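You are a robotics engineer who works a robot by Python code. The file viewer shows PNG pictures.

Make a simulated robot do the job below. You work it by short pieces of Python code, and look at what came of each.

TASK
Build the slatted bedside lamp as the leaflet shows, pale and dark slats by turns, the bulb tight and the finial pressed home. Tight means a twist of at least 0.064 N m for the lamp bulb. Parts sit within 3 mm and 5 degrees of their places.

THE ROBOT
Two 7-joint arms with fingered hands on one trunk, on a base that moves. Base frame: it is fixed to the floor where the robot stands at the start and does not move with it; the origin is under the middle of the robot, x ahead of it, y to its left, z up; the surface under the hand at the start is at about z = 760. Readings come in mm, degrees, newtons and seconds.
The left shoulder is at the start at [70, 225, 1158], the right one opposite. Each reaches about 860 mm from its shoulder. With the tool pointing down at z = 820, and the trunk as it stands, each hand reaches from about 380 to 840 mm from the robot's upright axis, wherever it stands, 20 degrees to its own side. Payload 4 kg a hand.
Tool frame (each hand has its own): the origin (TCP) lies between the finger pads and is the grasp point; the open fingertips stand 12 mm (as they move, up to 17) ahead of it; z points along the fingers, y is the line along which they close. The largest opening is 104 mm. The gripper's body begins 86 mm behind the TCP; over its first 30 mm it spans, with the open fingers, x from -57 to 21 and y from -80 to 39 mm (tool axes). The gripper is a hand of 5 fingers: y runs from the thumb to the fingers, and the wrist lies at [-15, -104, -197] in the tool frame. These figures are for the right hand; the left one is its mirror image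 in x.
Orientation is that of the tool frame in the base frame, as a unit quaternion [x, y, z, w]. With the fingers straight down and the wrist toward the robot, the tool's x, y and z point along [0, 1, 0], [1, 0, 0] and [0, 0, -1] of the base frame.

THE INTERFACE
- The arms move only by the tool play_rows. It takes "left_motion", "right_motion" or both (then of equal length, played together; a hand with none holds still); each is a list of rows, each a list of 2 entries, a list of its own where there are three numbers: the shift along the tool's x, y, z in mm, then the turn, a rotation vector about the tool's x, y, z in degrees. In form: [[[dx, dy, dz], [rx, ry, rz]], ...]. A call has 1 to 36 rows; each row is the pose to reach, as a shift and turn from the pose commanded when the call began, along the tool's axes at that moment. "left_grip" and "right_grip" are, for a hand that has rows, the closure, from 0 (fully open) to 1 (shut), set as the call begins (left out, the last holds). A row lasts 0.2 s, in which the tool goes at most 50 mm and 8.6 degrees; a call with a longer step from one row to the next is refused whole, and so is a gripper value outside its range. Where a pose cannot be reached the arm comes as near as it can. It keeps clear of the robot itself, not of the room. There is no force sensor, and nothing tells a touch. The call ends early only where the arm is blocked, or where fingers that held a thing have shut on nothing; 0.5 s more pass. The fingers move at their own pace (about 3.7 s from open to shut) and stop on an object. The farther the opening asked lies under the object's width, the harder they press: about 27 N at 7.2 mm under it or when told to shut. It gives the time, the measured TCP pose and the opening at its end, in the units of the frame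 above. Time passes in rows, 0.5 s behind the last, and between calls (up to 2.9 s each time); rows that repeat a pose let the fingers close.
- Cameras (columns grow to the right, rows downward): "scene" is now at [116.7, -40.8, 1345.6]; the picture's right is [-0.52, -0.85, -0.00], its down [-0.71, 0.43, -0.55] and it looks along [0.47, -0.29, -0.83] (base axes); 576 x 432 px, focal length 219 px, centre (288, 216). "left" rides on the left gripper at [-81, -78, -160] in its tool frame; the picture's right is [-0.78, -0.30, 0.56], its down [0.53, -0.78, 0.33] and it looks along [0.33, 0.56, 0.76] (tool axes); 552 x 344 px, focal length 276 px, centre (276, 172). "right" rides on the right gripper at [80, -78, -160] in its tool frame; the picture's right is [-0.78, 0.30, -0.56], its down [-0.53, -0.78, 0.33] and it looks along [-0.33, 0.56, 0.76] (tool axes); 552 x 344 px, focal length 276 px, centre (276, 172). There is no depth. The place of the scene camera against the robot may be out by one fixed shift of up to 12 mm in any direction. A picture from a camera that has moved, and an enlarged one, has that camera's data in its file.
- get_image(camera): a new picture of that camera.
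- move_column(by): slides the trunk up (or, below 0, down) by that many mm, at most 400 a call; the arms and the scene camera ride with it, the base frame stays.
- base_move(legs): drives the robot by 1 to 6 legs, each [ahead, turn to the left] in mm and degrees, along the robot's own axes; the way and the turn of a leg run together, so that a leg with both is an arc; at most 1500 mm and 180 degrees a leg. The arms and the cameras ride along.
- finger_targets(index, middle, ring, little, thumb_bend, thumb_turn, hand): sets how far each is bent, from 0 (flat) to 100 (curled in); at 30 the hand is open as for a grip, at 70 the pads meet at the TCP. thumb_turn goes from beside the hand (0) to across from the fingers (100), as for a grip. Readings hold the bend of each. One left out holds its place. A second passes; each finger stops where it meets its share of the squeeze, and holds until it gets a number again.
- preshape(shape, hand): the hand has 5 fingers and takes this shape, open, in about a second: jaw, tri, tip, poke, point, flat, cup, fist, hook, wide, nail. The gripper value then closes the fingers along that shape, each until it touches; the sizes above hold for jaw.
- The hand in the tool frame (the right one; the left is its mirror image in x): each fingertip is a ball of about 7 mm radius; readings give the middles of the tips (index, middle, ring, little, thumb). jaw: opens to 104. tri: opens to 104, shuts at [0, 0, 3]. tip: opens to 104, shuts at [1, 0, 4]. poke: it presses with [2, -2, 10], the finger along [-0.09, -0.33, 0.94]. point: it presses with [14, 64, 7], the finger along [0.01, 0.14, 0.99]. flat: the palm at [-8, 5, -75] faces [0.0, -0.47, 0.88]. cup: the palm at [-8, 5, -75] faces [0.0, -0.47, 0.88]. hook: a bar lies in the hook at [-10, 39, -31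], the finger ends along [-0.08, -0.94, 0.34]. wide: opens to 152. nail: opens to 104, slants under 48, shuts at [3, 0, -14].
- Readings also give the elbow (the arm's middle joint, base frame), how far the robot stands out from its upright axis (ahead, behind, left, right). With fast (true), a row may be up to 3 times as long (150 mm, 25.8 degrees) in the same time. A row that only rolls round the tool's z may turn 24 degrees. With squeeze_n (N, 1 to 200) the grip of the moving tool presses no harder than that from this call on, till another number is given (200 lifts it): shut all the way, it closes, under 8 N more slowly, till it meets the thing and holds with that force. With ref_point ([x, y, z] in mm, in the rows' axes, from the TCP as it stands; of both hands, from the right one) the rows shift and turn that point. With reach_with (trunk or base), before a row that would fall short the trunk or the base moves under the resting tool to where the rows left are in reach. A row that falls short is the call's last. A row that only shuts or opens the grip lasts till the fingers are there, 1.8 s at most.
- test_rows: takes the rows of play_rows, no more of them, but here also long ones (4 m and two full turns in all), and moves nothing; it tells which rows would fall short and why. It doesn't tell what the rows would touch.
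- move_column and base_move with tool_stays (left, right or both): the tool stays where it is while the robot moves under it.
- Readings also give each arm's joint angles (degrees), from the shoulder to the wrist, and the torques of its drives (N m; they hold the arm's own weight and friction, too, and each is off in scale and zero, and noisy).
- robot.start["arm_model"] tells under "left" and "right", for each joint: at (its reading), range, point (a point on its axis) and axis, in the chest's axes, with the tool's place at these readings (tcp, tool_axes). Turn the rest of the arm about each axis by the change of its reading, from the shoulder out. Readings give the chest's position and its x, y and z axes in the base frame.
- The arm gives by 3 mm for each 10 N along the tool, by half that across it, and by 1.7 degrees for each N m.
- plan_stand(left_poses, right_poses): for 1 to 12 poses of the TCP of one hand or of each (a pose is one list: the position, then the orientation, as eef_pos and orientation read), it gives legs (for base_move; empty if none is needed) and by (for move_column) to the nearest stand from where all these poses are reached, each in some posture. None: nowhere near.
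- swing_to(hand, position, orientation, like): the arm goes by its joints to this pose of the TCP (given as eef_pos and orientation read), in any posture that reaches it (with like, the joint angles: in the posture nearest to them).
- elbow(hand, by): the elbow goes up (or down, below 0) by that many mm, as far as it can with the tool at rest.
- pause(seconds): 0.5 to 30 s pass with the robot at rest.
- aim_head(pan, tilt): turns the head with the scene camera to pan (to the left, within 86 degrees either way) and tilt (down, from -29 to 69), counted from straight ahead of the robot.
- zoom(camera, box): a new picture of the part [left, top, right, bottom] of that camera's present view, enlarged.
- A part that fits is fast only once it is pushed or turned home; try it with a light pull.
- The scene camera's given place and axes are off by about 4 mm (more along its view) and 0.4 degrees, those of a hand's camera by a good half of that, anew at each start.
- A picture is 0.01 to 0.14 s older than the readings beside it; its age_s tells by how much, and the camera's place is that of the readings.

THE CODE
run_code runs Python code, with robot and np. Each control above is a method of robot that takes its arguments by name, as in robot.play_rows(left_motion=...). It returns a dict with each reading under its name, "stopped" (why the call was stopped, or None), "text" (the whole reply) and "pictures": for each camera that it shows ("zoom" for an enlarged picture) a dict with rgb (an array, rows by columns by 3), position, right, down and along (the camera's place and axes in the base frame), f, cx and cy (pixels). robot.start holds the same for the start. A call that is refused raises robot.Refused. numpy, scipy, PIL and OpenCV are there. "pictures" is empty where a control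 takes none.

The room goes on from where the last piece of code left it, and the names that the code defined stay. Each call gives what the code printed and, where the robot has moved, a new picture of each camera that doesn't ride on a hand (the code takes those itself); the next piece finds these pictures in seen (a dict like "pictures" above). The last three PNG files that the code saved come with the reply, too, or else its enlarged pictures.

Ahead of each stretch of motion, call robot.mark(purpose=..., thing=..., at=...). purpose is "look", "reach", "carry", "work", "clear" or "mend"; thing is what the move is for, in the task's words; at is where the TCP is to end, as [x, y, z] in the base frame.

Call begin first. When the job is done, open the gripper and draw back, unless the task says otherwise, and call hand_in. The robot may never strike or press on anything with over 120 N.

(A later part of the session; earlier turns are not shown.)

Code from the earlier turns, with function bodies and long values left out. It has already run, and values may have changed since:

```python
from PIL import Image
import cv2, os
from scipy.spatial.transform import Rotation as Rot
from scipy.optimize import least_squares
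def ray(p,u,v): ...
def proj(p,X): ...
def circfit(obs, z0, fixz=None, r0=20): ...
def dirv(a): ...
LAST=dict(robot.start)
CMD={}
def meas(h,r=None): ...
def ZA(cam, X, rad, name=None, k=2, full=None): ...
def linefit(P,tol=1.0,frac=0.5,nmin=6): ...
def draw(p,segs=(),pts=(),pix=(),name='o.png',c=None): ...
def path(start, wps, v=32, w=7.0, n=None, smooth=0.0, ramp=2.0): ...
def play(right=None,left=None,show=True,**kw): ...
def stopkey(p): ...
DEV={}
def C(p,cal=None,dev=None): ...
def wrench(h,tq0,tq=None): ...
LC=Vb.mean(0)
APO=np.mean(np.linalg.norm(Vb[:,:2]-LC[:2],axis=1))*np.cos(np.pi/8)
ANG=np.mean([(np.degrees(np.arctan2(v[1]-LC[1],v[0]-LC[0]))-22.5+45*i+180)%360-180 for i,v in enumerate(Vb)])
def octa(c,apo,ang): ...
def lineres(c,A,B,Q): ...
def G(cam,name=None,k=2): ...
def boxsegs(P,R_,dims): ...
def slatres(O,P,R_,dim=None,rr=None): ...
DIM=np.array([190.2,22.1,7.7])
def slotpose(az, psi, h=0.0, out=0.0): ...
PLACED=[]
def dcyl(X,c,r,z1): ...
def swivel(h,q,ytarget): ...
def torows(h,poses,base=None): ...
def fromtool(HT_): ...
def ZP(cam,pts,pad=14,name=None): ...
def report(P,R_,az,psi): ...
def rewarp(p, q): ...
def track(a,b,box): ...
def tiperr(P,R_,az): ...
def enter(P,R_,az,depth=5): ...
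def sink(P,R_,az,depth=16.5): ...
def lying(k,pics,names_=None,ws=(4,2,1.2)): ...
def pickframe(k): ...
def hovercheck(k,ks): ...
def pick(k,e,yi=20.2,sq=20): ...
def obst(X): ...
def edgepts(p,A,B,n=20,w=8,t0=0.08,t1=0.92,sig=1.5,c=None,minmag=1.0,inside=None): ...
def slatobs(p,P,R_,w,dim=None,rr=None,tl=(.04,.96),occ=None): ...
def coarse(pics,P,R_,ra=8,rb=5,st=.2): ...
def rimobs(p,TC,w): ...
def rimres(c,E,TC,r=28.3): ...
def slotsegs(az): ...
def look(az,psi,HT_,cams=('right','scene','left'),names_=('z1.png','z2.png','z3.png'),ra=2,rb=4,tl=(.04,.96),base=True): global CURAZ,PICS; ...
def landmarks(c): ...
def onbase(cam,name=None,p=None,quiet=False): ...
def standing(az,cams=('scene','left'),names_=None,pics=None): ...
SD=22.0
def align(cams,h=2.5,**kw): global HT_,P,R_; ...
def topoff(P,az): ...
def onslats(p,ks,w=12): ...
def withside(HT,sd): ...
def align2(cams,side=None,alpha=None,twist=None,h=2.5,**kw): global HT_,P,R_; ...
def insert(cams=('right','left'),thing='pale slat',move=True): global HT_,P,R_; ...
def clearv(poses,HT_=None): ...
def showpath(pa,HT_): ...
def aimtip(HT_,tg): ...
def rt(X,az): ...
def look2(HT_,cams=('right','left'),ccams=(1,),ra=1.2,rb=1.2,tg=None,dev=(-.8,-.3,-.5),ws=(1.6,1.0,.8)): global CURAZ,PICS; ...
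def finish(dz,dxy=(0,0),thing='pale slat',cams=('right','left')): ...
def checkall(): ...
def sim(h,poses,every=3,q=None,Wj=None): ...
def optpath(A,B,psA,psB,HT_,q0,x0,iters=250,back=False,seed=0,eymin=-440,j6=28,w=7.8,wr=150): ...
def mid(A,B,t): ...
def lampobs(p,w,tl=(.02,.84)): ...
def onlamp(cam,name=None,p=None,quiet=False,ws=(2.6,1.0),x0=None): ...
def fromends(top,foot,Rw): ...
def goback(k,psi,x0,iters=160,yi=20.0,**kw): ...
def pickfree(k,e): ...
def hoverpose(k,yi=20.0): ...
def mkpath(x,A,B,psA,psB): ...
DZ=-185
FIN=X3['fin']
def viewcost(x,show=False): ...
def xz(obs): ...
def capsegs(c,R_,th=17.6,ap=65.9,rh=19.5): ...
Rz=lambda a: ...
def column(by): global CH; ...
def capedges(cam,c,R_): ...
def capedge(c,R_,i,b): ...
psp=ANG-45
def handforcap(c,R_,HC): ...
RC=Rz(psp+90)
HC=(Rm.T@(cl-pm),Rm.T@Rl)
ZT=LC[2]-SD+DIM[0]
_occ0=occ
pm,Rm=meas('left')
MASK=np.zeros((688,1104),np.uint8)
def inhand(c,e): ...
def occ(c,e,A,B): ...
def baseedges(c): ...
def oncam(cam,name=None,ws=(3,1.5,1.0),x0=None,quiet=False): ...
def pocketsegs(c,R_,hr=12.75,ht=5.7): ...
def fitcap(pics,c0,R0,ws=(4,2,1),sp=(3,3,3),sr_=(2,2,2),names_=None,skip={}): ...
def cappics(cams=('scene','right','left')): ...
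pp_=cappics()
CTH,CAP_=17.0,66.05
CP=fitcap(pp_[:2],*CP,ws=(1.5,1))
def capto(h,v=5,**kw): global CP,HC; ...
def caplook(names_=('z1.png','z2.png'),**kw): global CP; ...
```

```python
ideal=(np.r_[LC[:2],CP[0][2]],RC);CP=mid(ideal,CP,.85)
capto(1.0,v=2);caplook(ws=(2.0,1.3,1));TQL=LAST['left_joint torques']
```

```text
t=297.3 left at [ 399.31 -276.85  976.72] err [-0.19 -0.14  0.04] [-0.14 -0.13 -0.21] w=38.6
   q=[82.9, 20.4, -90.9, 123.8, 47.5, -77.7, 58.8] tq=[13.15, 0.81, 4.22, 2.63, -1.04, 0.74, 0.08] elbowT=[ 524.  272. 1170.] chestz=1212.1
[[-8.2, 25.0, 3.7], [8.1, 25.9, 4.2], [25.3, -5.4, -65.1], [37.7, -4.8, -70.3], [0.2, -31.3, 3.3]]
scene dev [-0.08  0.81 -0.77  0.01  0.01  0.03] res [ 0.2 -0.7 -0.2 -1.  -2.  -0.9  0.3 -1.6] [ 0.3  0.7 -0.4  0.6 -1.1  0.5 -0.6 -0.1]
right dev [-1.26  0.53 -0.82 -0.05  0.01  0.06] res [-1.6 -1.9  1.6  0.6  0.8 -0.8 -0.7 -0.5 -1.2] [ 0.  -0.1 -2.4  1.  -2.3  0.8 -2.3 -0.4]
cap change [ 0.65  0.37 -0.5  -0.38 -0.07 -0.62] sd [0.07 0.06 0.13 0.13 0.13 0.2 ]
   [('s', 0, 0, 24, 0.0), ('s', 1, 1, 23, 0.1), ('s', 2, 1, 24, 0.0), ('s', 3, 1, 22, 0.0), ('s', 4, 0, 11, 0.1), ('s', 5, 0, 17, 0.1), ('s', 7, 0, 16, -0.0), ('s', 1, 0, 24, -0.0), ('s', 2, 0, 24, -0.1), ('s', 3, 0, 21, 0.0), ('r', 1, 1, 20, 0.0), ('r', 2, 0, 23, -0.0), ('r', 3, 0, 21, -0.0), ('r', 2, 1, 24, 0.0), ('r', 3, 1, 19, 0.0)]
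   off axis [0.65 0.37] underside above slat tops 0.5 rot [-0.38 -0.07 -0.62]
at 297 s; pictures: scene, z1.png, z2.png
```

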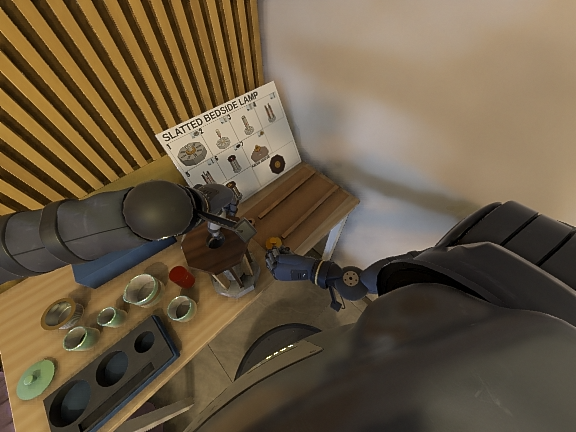

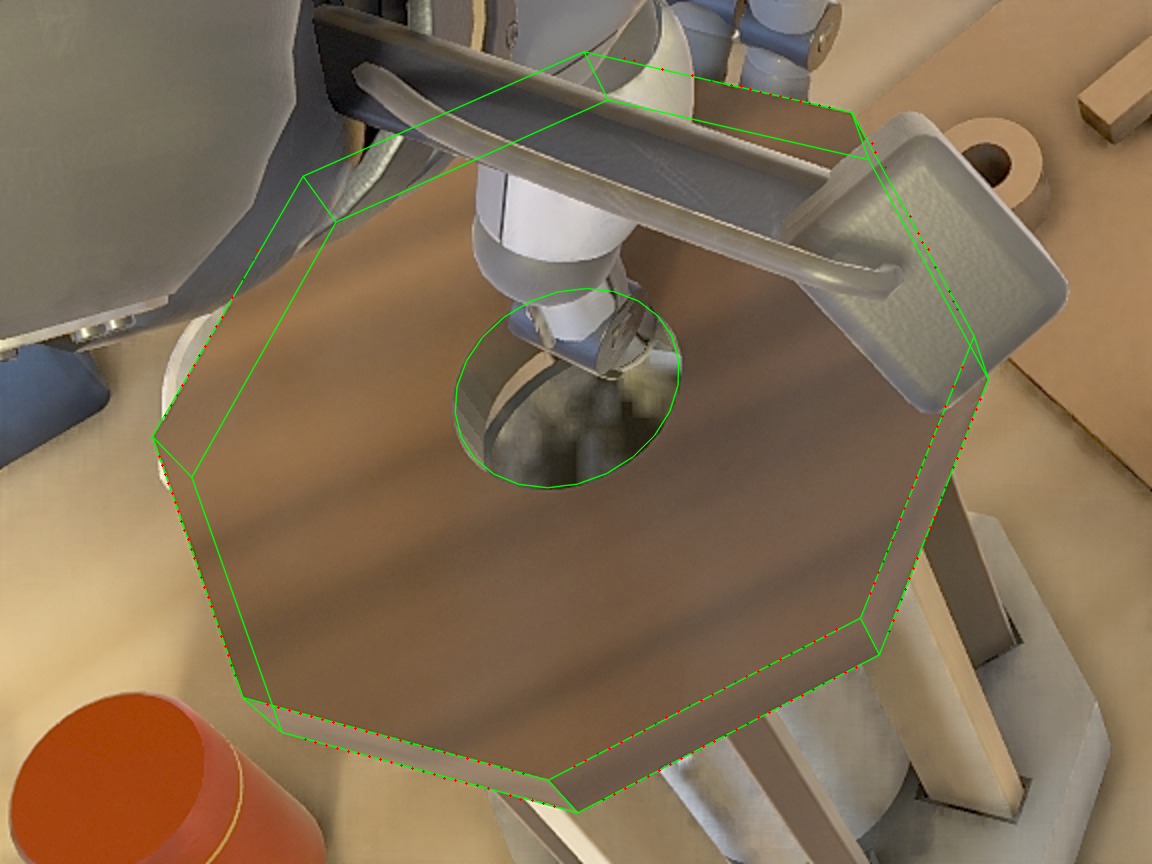

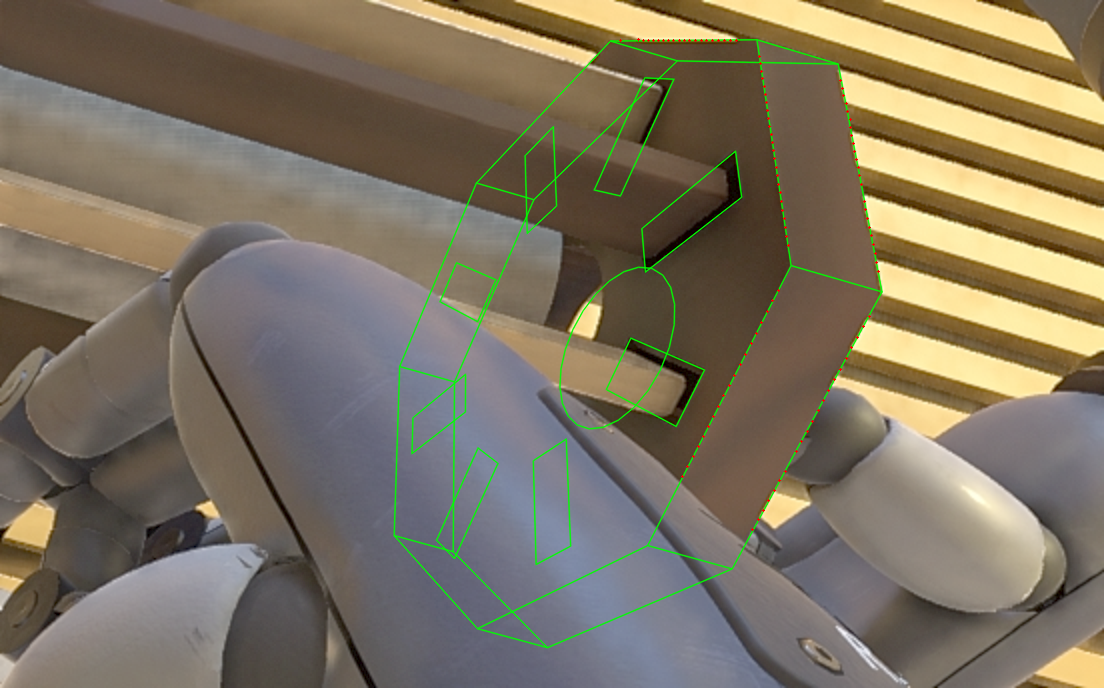

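```python
p0,R0=CMD['left'];HC=(R0.T@(CP[0]-p0),R0.T@CP[1])
hs=[0.2,-1,-2.5,-4,-5.7,-7]
play(left=[handforcap(np.r_[LC[:2],ZT+h+CTH],RC,HC) for h in hs]);print(LAST['left_fingertips'],wrench('left',TQL))
CP=(np.r_[LC[:2],ZT-6+CTH],RC);caplook(ws=(4,2.0,1.3,1))
```

```text
t=299.0 left at [ 399.45 -275.84  968.44] err [ 0.12  1.15 -0.43] [ 0.07  0.21 -0.01] w=38.6
   q=[82.6, 20.0, -92.1, 123.1, 47.0, -77.4, 59.9] tq=[13.76, 0.24, 4.17, 2.48, -0.92, 0.74, -0.01] elbowT=[ 524.  268. 1171.] chestz=1212.8
[[-8.2, 25.0, 3.7], [8.1, 25.9, 4.2], [25.3, -5.4, -65.1], [37.7, -4.8, -70.3], [-1.4, -30.4, 3.4]] ([0.062, -0.683, -0.43, 0.104], [0.32, 0.674, 0.903, 0.037])
scene dev [-0.76  1.19 -1.12  0.05  0.06  0.  ] res [-1.   0.4  1.2 -1.5 -1.6 -2.2 -1.3 -1.8] [ 0.8  0.9 -0.2  0.5 -1.  -0.  -0.9 -0.6]
right dev [-1.07  0.22 -0.61 -0.06  0.03 -0.06] res [-1.8 -1.   1.4  0.8 -0.5 -0.9 -0.5 -0.6] [ 0.2  0.9 -2.2  1.1 -2.3  0.1 -2.4 -0.2]
cap change [-1.19  0.34 -1.25 -0.1   0.08  1.42] sd [0.08 0.07 0.13 0.13 0.14 0.2 ]
   [('s', 0, 0, 24, -0.0), ('s', 1, 1, 20, 0.0), ('s', 2, 1, 22, -0.0), ('s', 3, 1, 22, 0.1), ('s', 4, 0, 10, -0.2), ('s', 5, 0, 15, 0.1), ('s', 6, 0, 12, 0.4), ('s', 7, 0, 16, -0.2), ('s', 1, 0, 24, -0.1), ('s', 2, 0, 24, -0.1), ('s', 3, 0, 20, 0.0), ('r', 1, 1, 24, -0.2), ('r', 2, 0, 24, -0.1), ('r', 3, 0, 16, 0.0), ('r', 2, 1, 24, -0.0), ('r', 3, 1, 16, 0.1)]
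   off axis [-1.19  0.34] underside above slat tops -7.25 rot [-0.1   0.08  1.42]
at 299 s; pictures: scene, z1.png, z2.png
```

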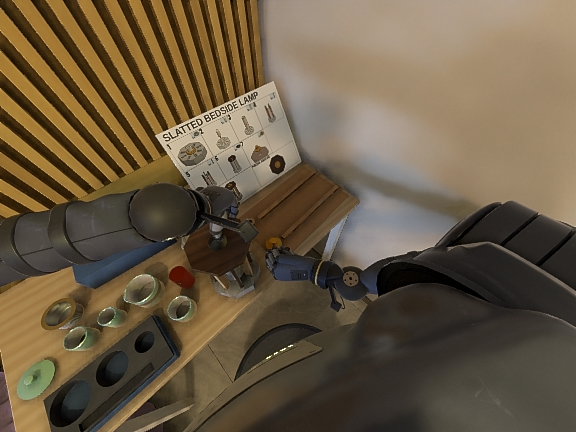

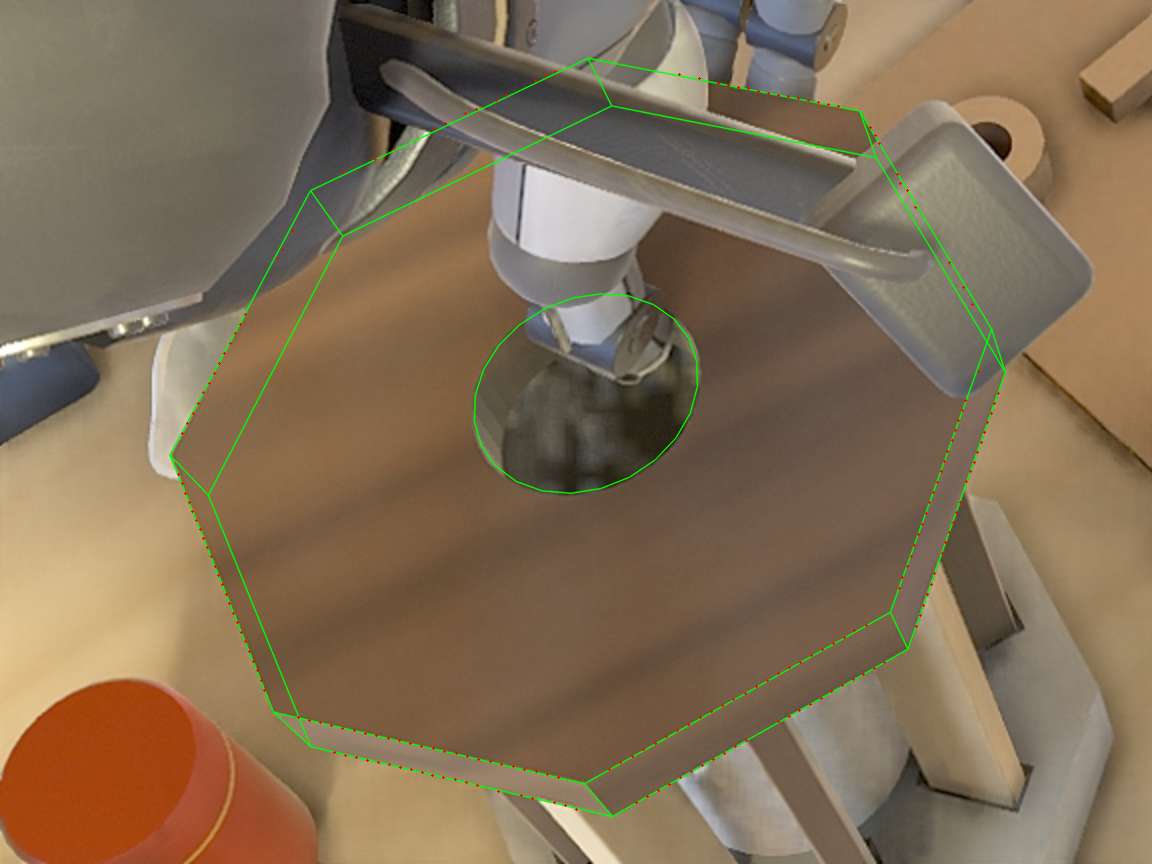

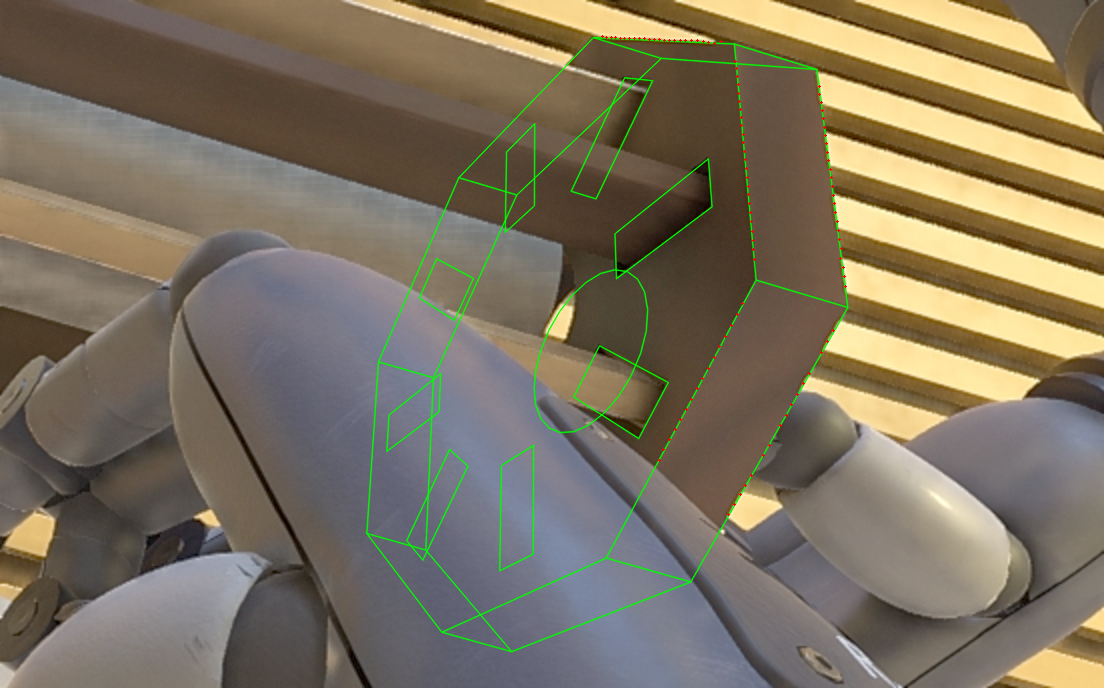

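```python
CP=mid((np.r_[LC[:2],CP[0][2]],RC),CP,.5)
p0,R0=CMD['left'];HC=(R0.T@(CP[0]-p0),R0.T@CP[1])
play(left=[handforcap(np.r_[LC[:2],ZT+h+CTH],RC,HC) for h in [-8.5,-10.3,-12,-13.2]]);print(LAST['left_fingertips'],wrench('left',TQL))
CP=(np.r_[LC[:2],ZT-11+CTH],RC);caplook(ws=(4,2.0,1.3,1))
```

```text
t=300.1 left at [ 398.02 -278.37  964.67] err [-1.35 -1.12  1.78] [ 0.06 -0.35  0.08] w=38.6
   q=[82.3, 19.8, -92.6, 122.9, 46.3, -77.2, 59.5] tq=[11.87, 0.27, 2.73, 2.36, -0.48, 0.35, -0.04] elbowT=[ 523.  269. 1169.] chestz=1212.9
[[-7.4, 23.2, 3.3], [8.1, 25.9, 4.2], [25.3, -5.4, -65.1], [37.7, -4.8, -70.3], [1.2, -30.8, 3.2]] ([0.135, -1.739, 3.211, 0.079], [0.32, 0.676, 0.906, 0.037])
scene dev [-0.04  0.65 -0.53 -0.01  0.01  0.05] res [ 0.4 -0.9 -0.1 -0.9 -1.2  0.2 -1.5] [ 0.2  0.2 -0.4  0.8 -0.9  0.8 -0.3  0.1]
right dev [-1.18 -0.05  0.72 -0.07  0.01  0.02] res [-2.2 -0.9  0.7  1.4 -1.  -1.3 -0.2] [ 0.1  1.2 -1.9  1.2 -2.   0.8 -2.1  0.3]
cap change [ 0.7  -0.55  0.05  0.43  0.16 -0.57] sd [0.08 0.06 0.12 0.14 0.12 0.21]
   [('s', 0, 0, 24, 0.1), ('s', 1, 1, 22, -0.0), ('s', 2, 1, 24, -0.1), ('s', 3, 1, 23, 0.1), ('s', 4, 0, 11, -0.2), ('s', 5, 0, 17, 0.8), ('s', 6, 0, 12, -0.2), ('s', 7, 0, 15, 0.2), ('s', 1, 0, 24, -0.0), ('s', 2, 0, 24, -0.0), ('s', 3, 0, 18, 0.1), ('r', 1, 1, 21, -0.0), ('r', 2, 0, 23, -0.0), ('r', 3, 0, 18, 0.0), ('r', 2, 1, 24, 0.0), ('r', 3, 1, 16, -0.0)]
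   off axis [ 0.7  -0.55] underside above slat tops -10.95 rot [ 0.43  0.16 -0.57]
at 300 s; pictures: scene, z1.png, z2.png
```

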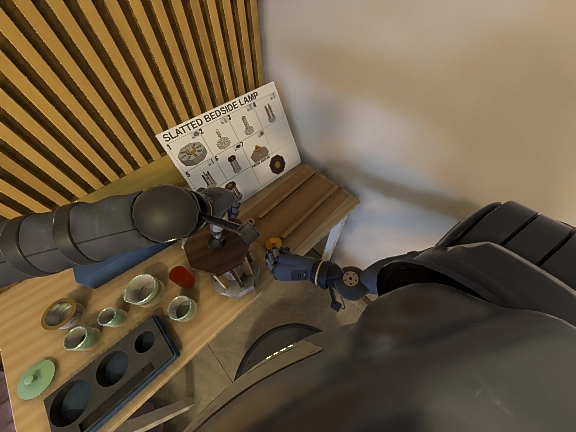

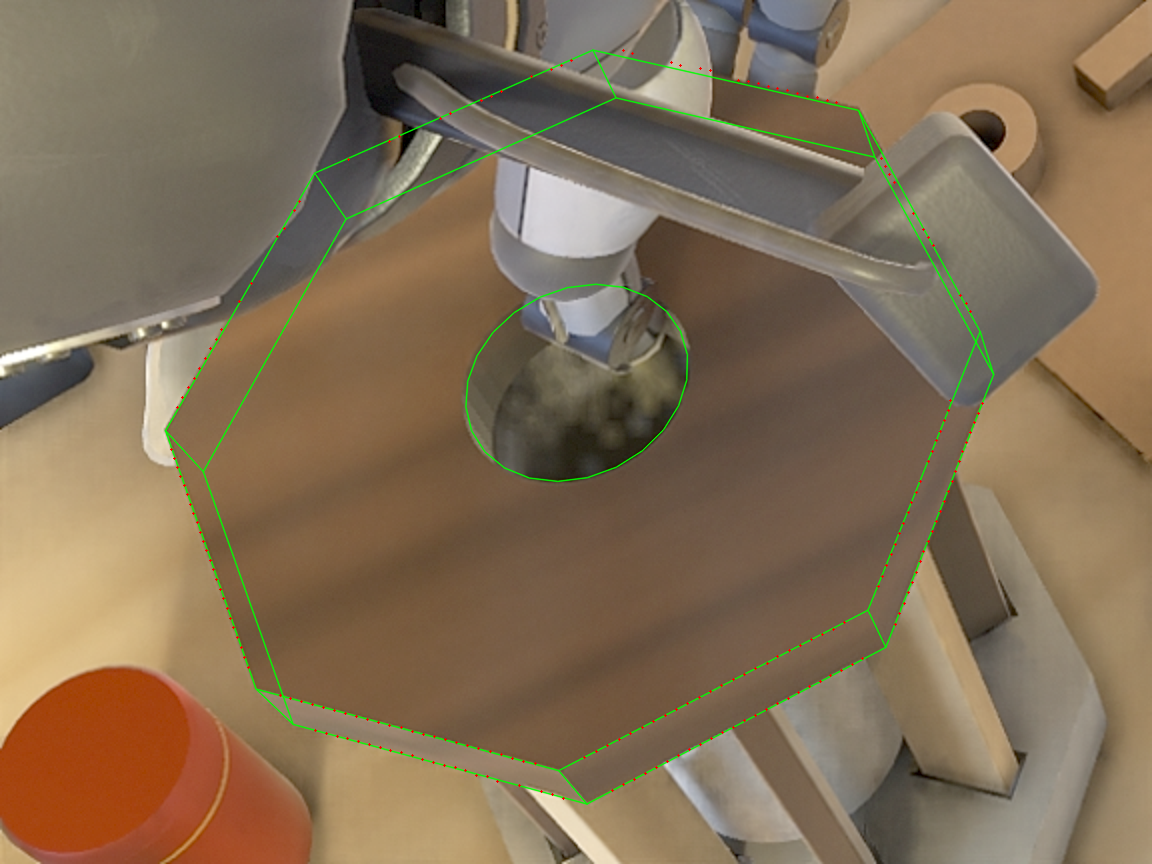

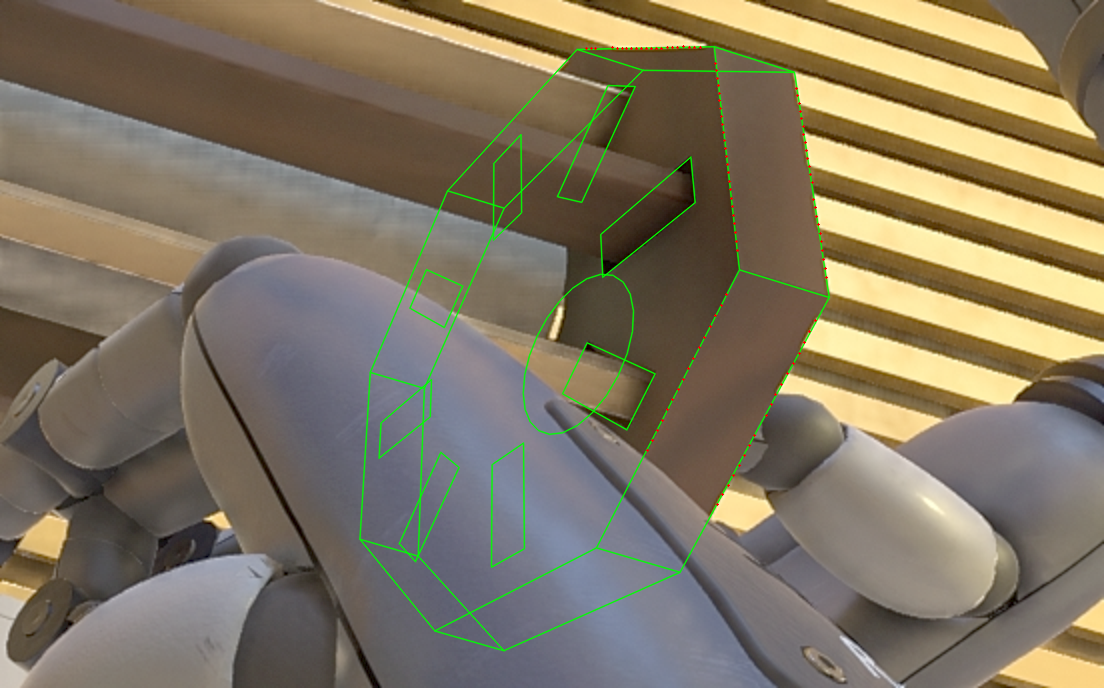

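```python
p0,R0=CMD['left'];robot.mark(purpose='work',thing='cap',at=(p0-[0,0,4]).round().tolist())
play(left=[(p0+[-.3,.5,-2],R0),(p0+[-.5,1,-4],R0)]);print(LAST['left_fingertips'],wrench('left',TQL))
caplook(ws=(3,1.5,1))
```

```text
t=300.8 left at [ 398.08 -276.26  964.16] err [-0.79 -0.01  5.27] [-0.15 -0.38  0.09] w=39.0
   q=[82.2, 19.9, -92.7, 123.0, 45.9, -77.1, 59.6] tq=[9.53, 0.52, 1.04, 2.7, 0.04, -0.05, 0.07] elbowT=[ 527.  268. 1171.] chestz=1212.8
[[-7.4, 23.2, 3.3], [9.0, 24.9, 3.6], [25.3, -5.4, -65.1], [37.7, -4.8, -70.3], [0.4, -31.0, 2.8]] ([-0.366, -3.032, 7.206, -0.101], [0.32, 0.677, 0.909, 0.037])
scene dev [-0.17  0.75 -0.7   0.    0.02  0.05] res [ 0.3 -0.8 -0.  -0.9 -1.3  0.4 -1.3] [ 0.3  0.6 -0.4  0.6 -1.   0.7 -0.5  0.2]
right dev [-1.03  0.29 -0.1  -0.05 -0.   -0.01] res [-1.9 -1.2  0.9  1.3 -0.7 -1.1 -0.7 -0.8] [-0.3  0.1 -2.1  1.1 -2.1  0.6 -2.2  0.1]
cap change [-1.01  0.41  1.11 -0.46 -0.53  0.37] sd [0.08 0.07 0.14 0.14 0.14 0.2 ]
   [('s', 0, 0, 24, -0.0), ('s', 1, 1, 22, 0.1), ('s', 2, 1, 24, -0.0), ('s', 3, 1, 20, 0.1), ('s', 4, 0, 13, 0.0), ('s', 5, 0, 16, 0.2), ('s', 6, 0, 9, 0.3), ('s', 7, 0, 15, -0.6), ('s', 1, 0, 24, -0.0), ('s', 2, 0, 24, -0.1), ('s', 3, 0, 19, -0.0), ('r', 1, 1, 21, -0.2), ('r', 2, 0, 24, -0.0), ('r', 3, 0, 18, 0.1), ('r', 2, 1, 24, -0.1), ('r', 3, 1, 16, 0.0)]
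   off axis [-0.31 -0.14] underside above slat tops -9.84 rot [-0.03 -0.37 -0.21]
at 301 s; pictures: scene, z1.png, z2.png
```

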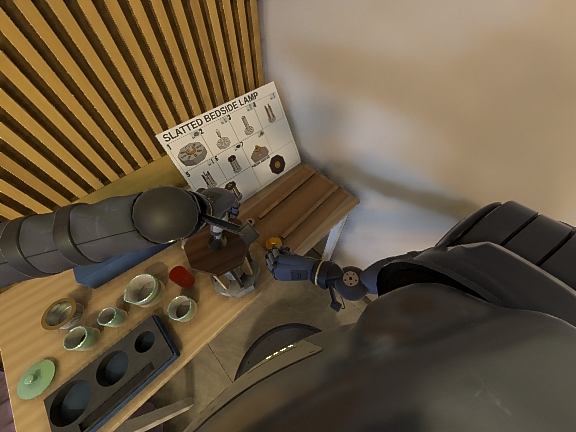

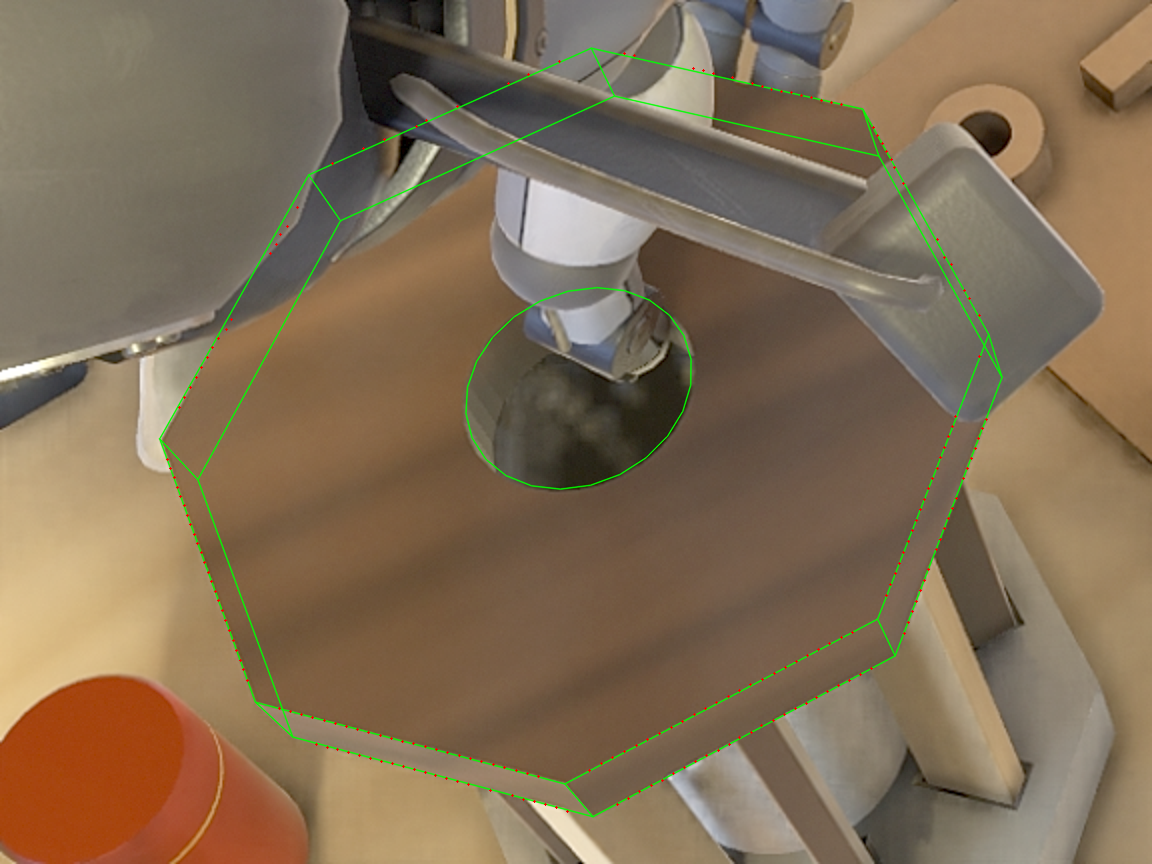

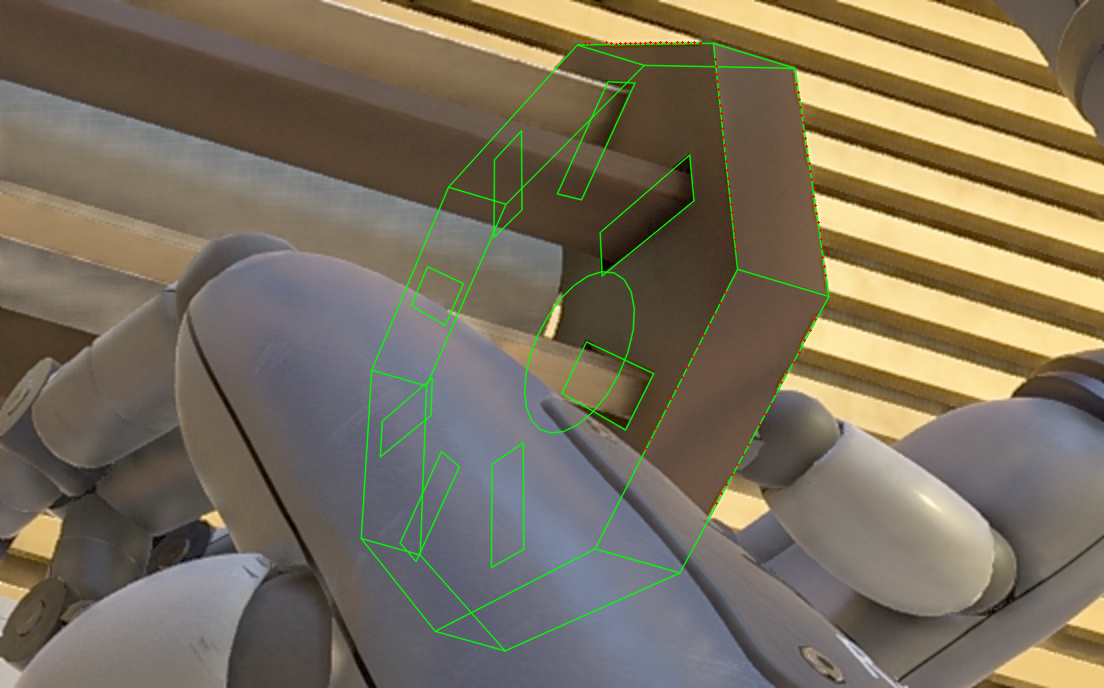

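```python
p0,R0=CMD['left'];robot.mark(purpose='clear',thing='cap',at=(p0+[0,0,192]).round().tolist())
play(left=[(p0+[0,0,5],R0),(p0+[0,0,7],R0),(p0+[0,.5,7],R0)],left_grip=0.40);print(LAST['left_fingertips'])
caplook(ws=(2,1.3,1),names_=None)
f1=ZA('right',FIN-[0,0,15],30);Image.fromarray((255*(f1['rgb']/255.)**.6).astype(np.uint8)).save('z1.png')
f2=ZA('left',FIN-[0,0,15],34,'z2.png');f3=ZA('scene',FIN-[0,0,15],34,'z3.png')
```

```text
t=301.8 left at [ 397.27 -274.8   964.97] err [-1.6   0.95 -0.91] [ 0.34 -0.29  0.18] w=59.7
   q=[82.4, 19.9, -92.4, 123.3, 46.6, -77.6, 59.5] tq=[12.81, 1.29, 3.52, 2.77, -0.97, 0.58, 0.09] elbowT=[ 523.  266. 1169.] chestz=1212.7
[[-8.3, 37.3, 3.8], [10.0, 36.4, 3.6], [25.0, -5.5, -60.9], [37.0, -7.7, -66.9], [0.4, -40.1, 3.0]]
scene dev [ 0.33  0.48 -0.68 -0.02 -0.02  0.05] res [ 0.  -0.6 -0.4 -0.5 -0.7  0.2 -1.5] [ 0.   0.3 -0.5  0.7 -0.9  0.8 -0.4  0.2]
right dev [-1.18 -0.    0.97 -0.05  0.    0.05] res [-2.2 -0.4  0.5  1.6 -0.9 -1.3 -0.3] [ 0.1  1.3 -1.8  1.4 -1.9  1.  -1.9  0.2]
cap change [ 0.64 -0.03 -1.04  0.26  0.24 -0.19] sd [0.08 0.07 0.13 0.15 0.13 0.21]
   [('s', 0, 0, 24, 0.1), ('s', 1, 1, 22, 0.0), ('s', 2, 1, 24, -0.0), ('s', 3, 1, 23, 0.1), ('s', 4, 0, 12, -0.1), ('s', 5, 0, 18, 0.5), ('s', 6, 0, 11, -0.3), ('s', 7, 0, 12, 0.1), ('s', 1, 0, 24, 0.0), ('s', 2, 0, 24, -0.1), ('s', 3, 0, 21, 0.1), ('r', 1, 1, 19, -0.0), ('r', 2, 0, 22, 0.0), ('r', 3, 0, 20, 0.0), ('r', 2, 1, 24, 0.0), ('r', 3, 1, 16, -0.1)]
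   off axis [ 0.34 -0.17] underside above slat tops -10.88 rot [ 0.22 -0.13 -0.4 ]
at 302 s; pictures: scene, z1.png, z2.png, z3.png
```

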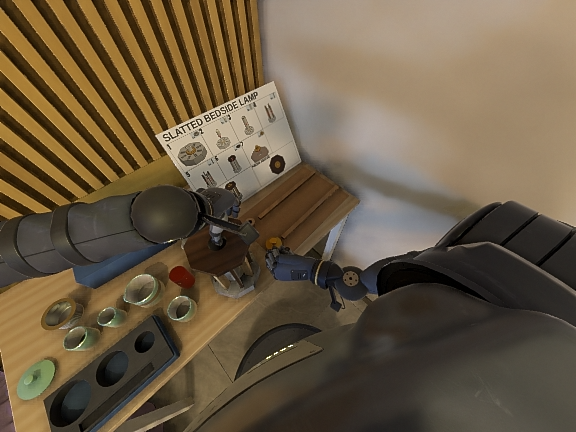

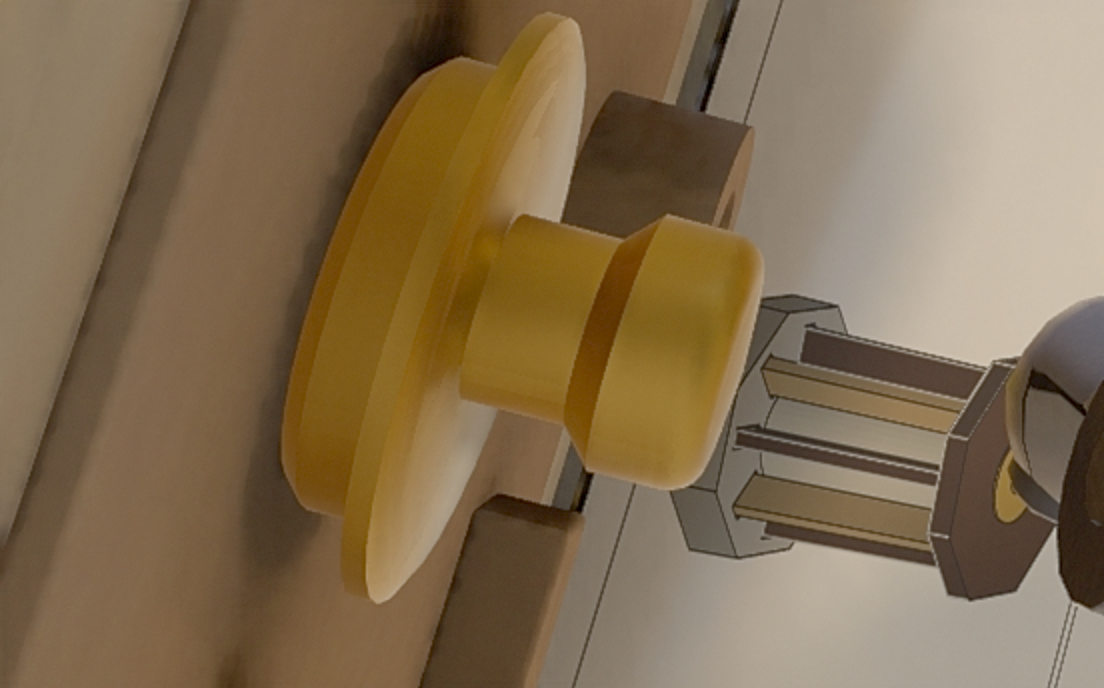

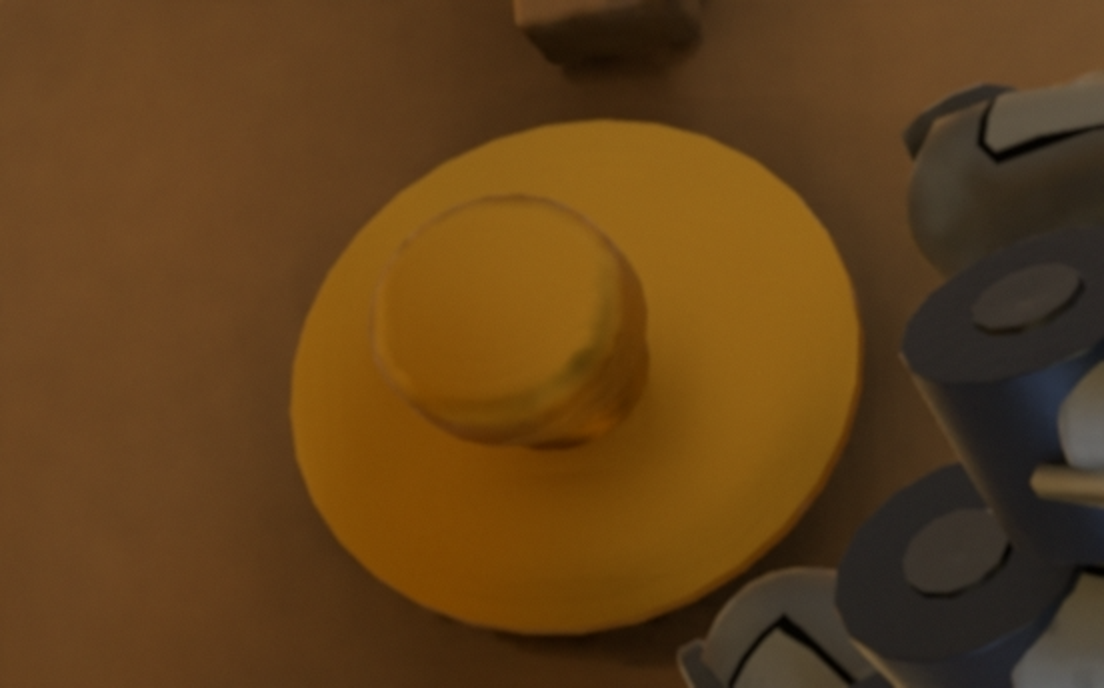

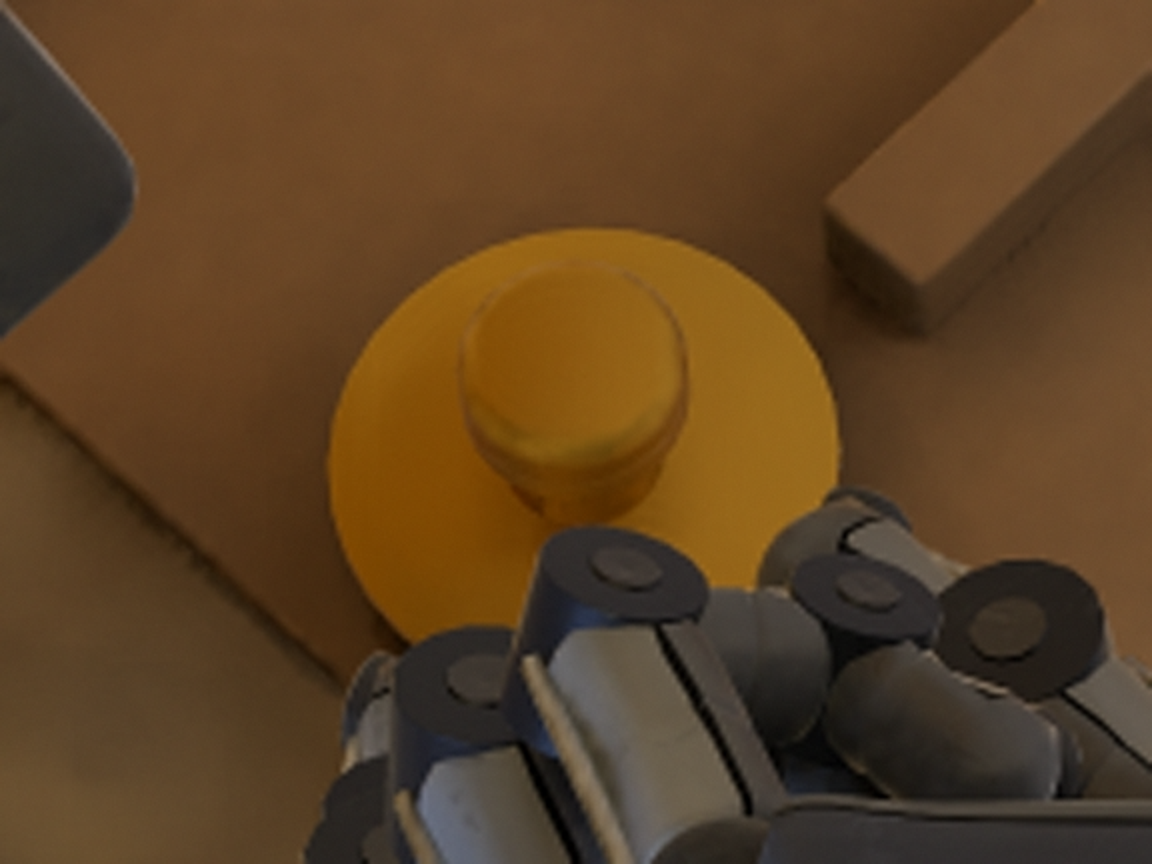

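```python
x,e=circfit([(f3,[(328,470),(360,350),(450,266),(590,227),(720,260),(810,350),(840,450),(345,560),(405,638)]),(f1,[(572,19),(378,603)])],771,fixz=771.5,r0=25);print(x,e)
x2,e=circfit([(f2,[(290,410),(330,272),(450,158),(610,119),(750,158),(840,260),(320,515),(420,602)])],771,fixz=771.5,r0=25);print(x2,e)
FC=np.r_[x[:2],0];c=C(f1);n=FC-c['position'];n[2]=0;n/=np.linalg.norm(n);t=np.cross([0,0,1],n)
for a,b in [((432,70),(282,470)),((462,56),(302,508)),((545,13),(348,590)),((572,19),(378,603)),((524,214),(462,399)),((622,238),(565,425)),((668,215),(588,471)),((738,235),(668,490)),((762,262),(703,470))]:
    X=[]
    for u in (a,b):
        o,d=ray(c,*u);X.append(o+d*((FC-o)@n)/(d@n))
    print('r',round(abs((X[0]-X[1])@t)/2,1),'off',round(((X[0]+X[1])/2-FC)@t,1),'z',np.round([X[0][2],X[1][2]],1))
```

```text
[ 330.41 -359.07   25.4   771.  ] 1.2135976328340483
[ 330.13 -358.43   25.09  771.  ] 0.15928177473965022
r 17.3 off 1.0 z [762.2 761.3]
r 19.5 off 0.7 z [764.2 763.9]
r 24.8 off 0.8 z [769.8 769.7]
r 25.1 off 0.7 z [772.3 772.4]
r 8.0 off 0.6 z [773.7 773.6]
r 8.0 off 0.8 z [782.3 782.6]
r 11.0 off 0.6 z [785.5 785.6]
r 10.8 off 0.6 z [791.8 792.5]
r 8.9 off 0.9 z [794.5 794.8]
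at 302 s; pictures: none, as the robot has not moved
```

```python
FC=np.array([330.2,-358.5,769.9]);CT=np.r_[LC[:2],ZT-10.5+CTH]
_obst3=obst
def obst(X):
    d=_obst3(X);d['cap']=dcyl(X,LC,71.6,CT[2]);return d
p0,R0=CMD['right'];cl_=clearv([(p0+[0,0,h],R0) for h in range(0,186,15)])['hand-cap'];print(np.round(cl_))
pm,Rm=CMD['left'];tips=pm+np.array(LAST['left_fingertips'])[[0,1,4]]@Rm.T;print((tips-CT)@Rz(psp))
if cl_.min()>12:
    column(-DZ)
    ZA('scene',LC+[0,0,130],150,'z1.png');G('left','z2.png');G('right','z3.png')
```

```text
[18. 18. 18. 18. 18. 18. 18. 18. 18. 19. 23. 32. 44.]
[[81.58 -7.8  -6.99]
 [80.61 10.3  -4.32]
 [ 4.17  0.24 -3.64]]
t=304.6 left pos [ 397.8 -274.8 1150.5] err [-1.07  0.95 -0.39] [ 0.26 -0.07  0.13] w=61.2
   q=[82.6, 20.0, -92.7, 123.2, 46.6, -77.2, 59.7] tq=[13.39, 0.96, 4.13, 2.87, -0.86, 0.48, 0.01] elbowT=[ 523.  269. 1355.] chestz=1397.0
t=304.6 right pos [ 299.2 -318.2 1014.6] err [-0.8 -0.2  1.6] [0.08 0.33 0.21] w=22.0
   q=[-11.1, 57.1, -56.4, 128.3, -70.1, -31.9, 27.5] tq=[2.73, 6.77, 2.45, 6.41, -0.42, -0.2, 0.02] elbowT=[  24. -459. 1205.] chestz=1397.0
at 305 s; pictures: scene, z1.png, z2.png, z3.png
```

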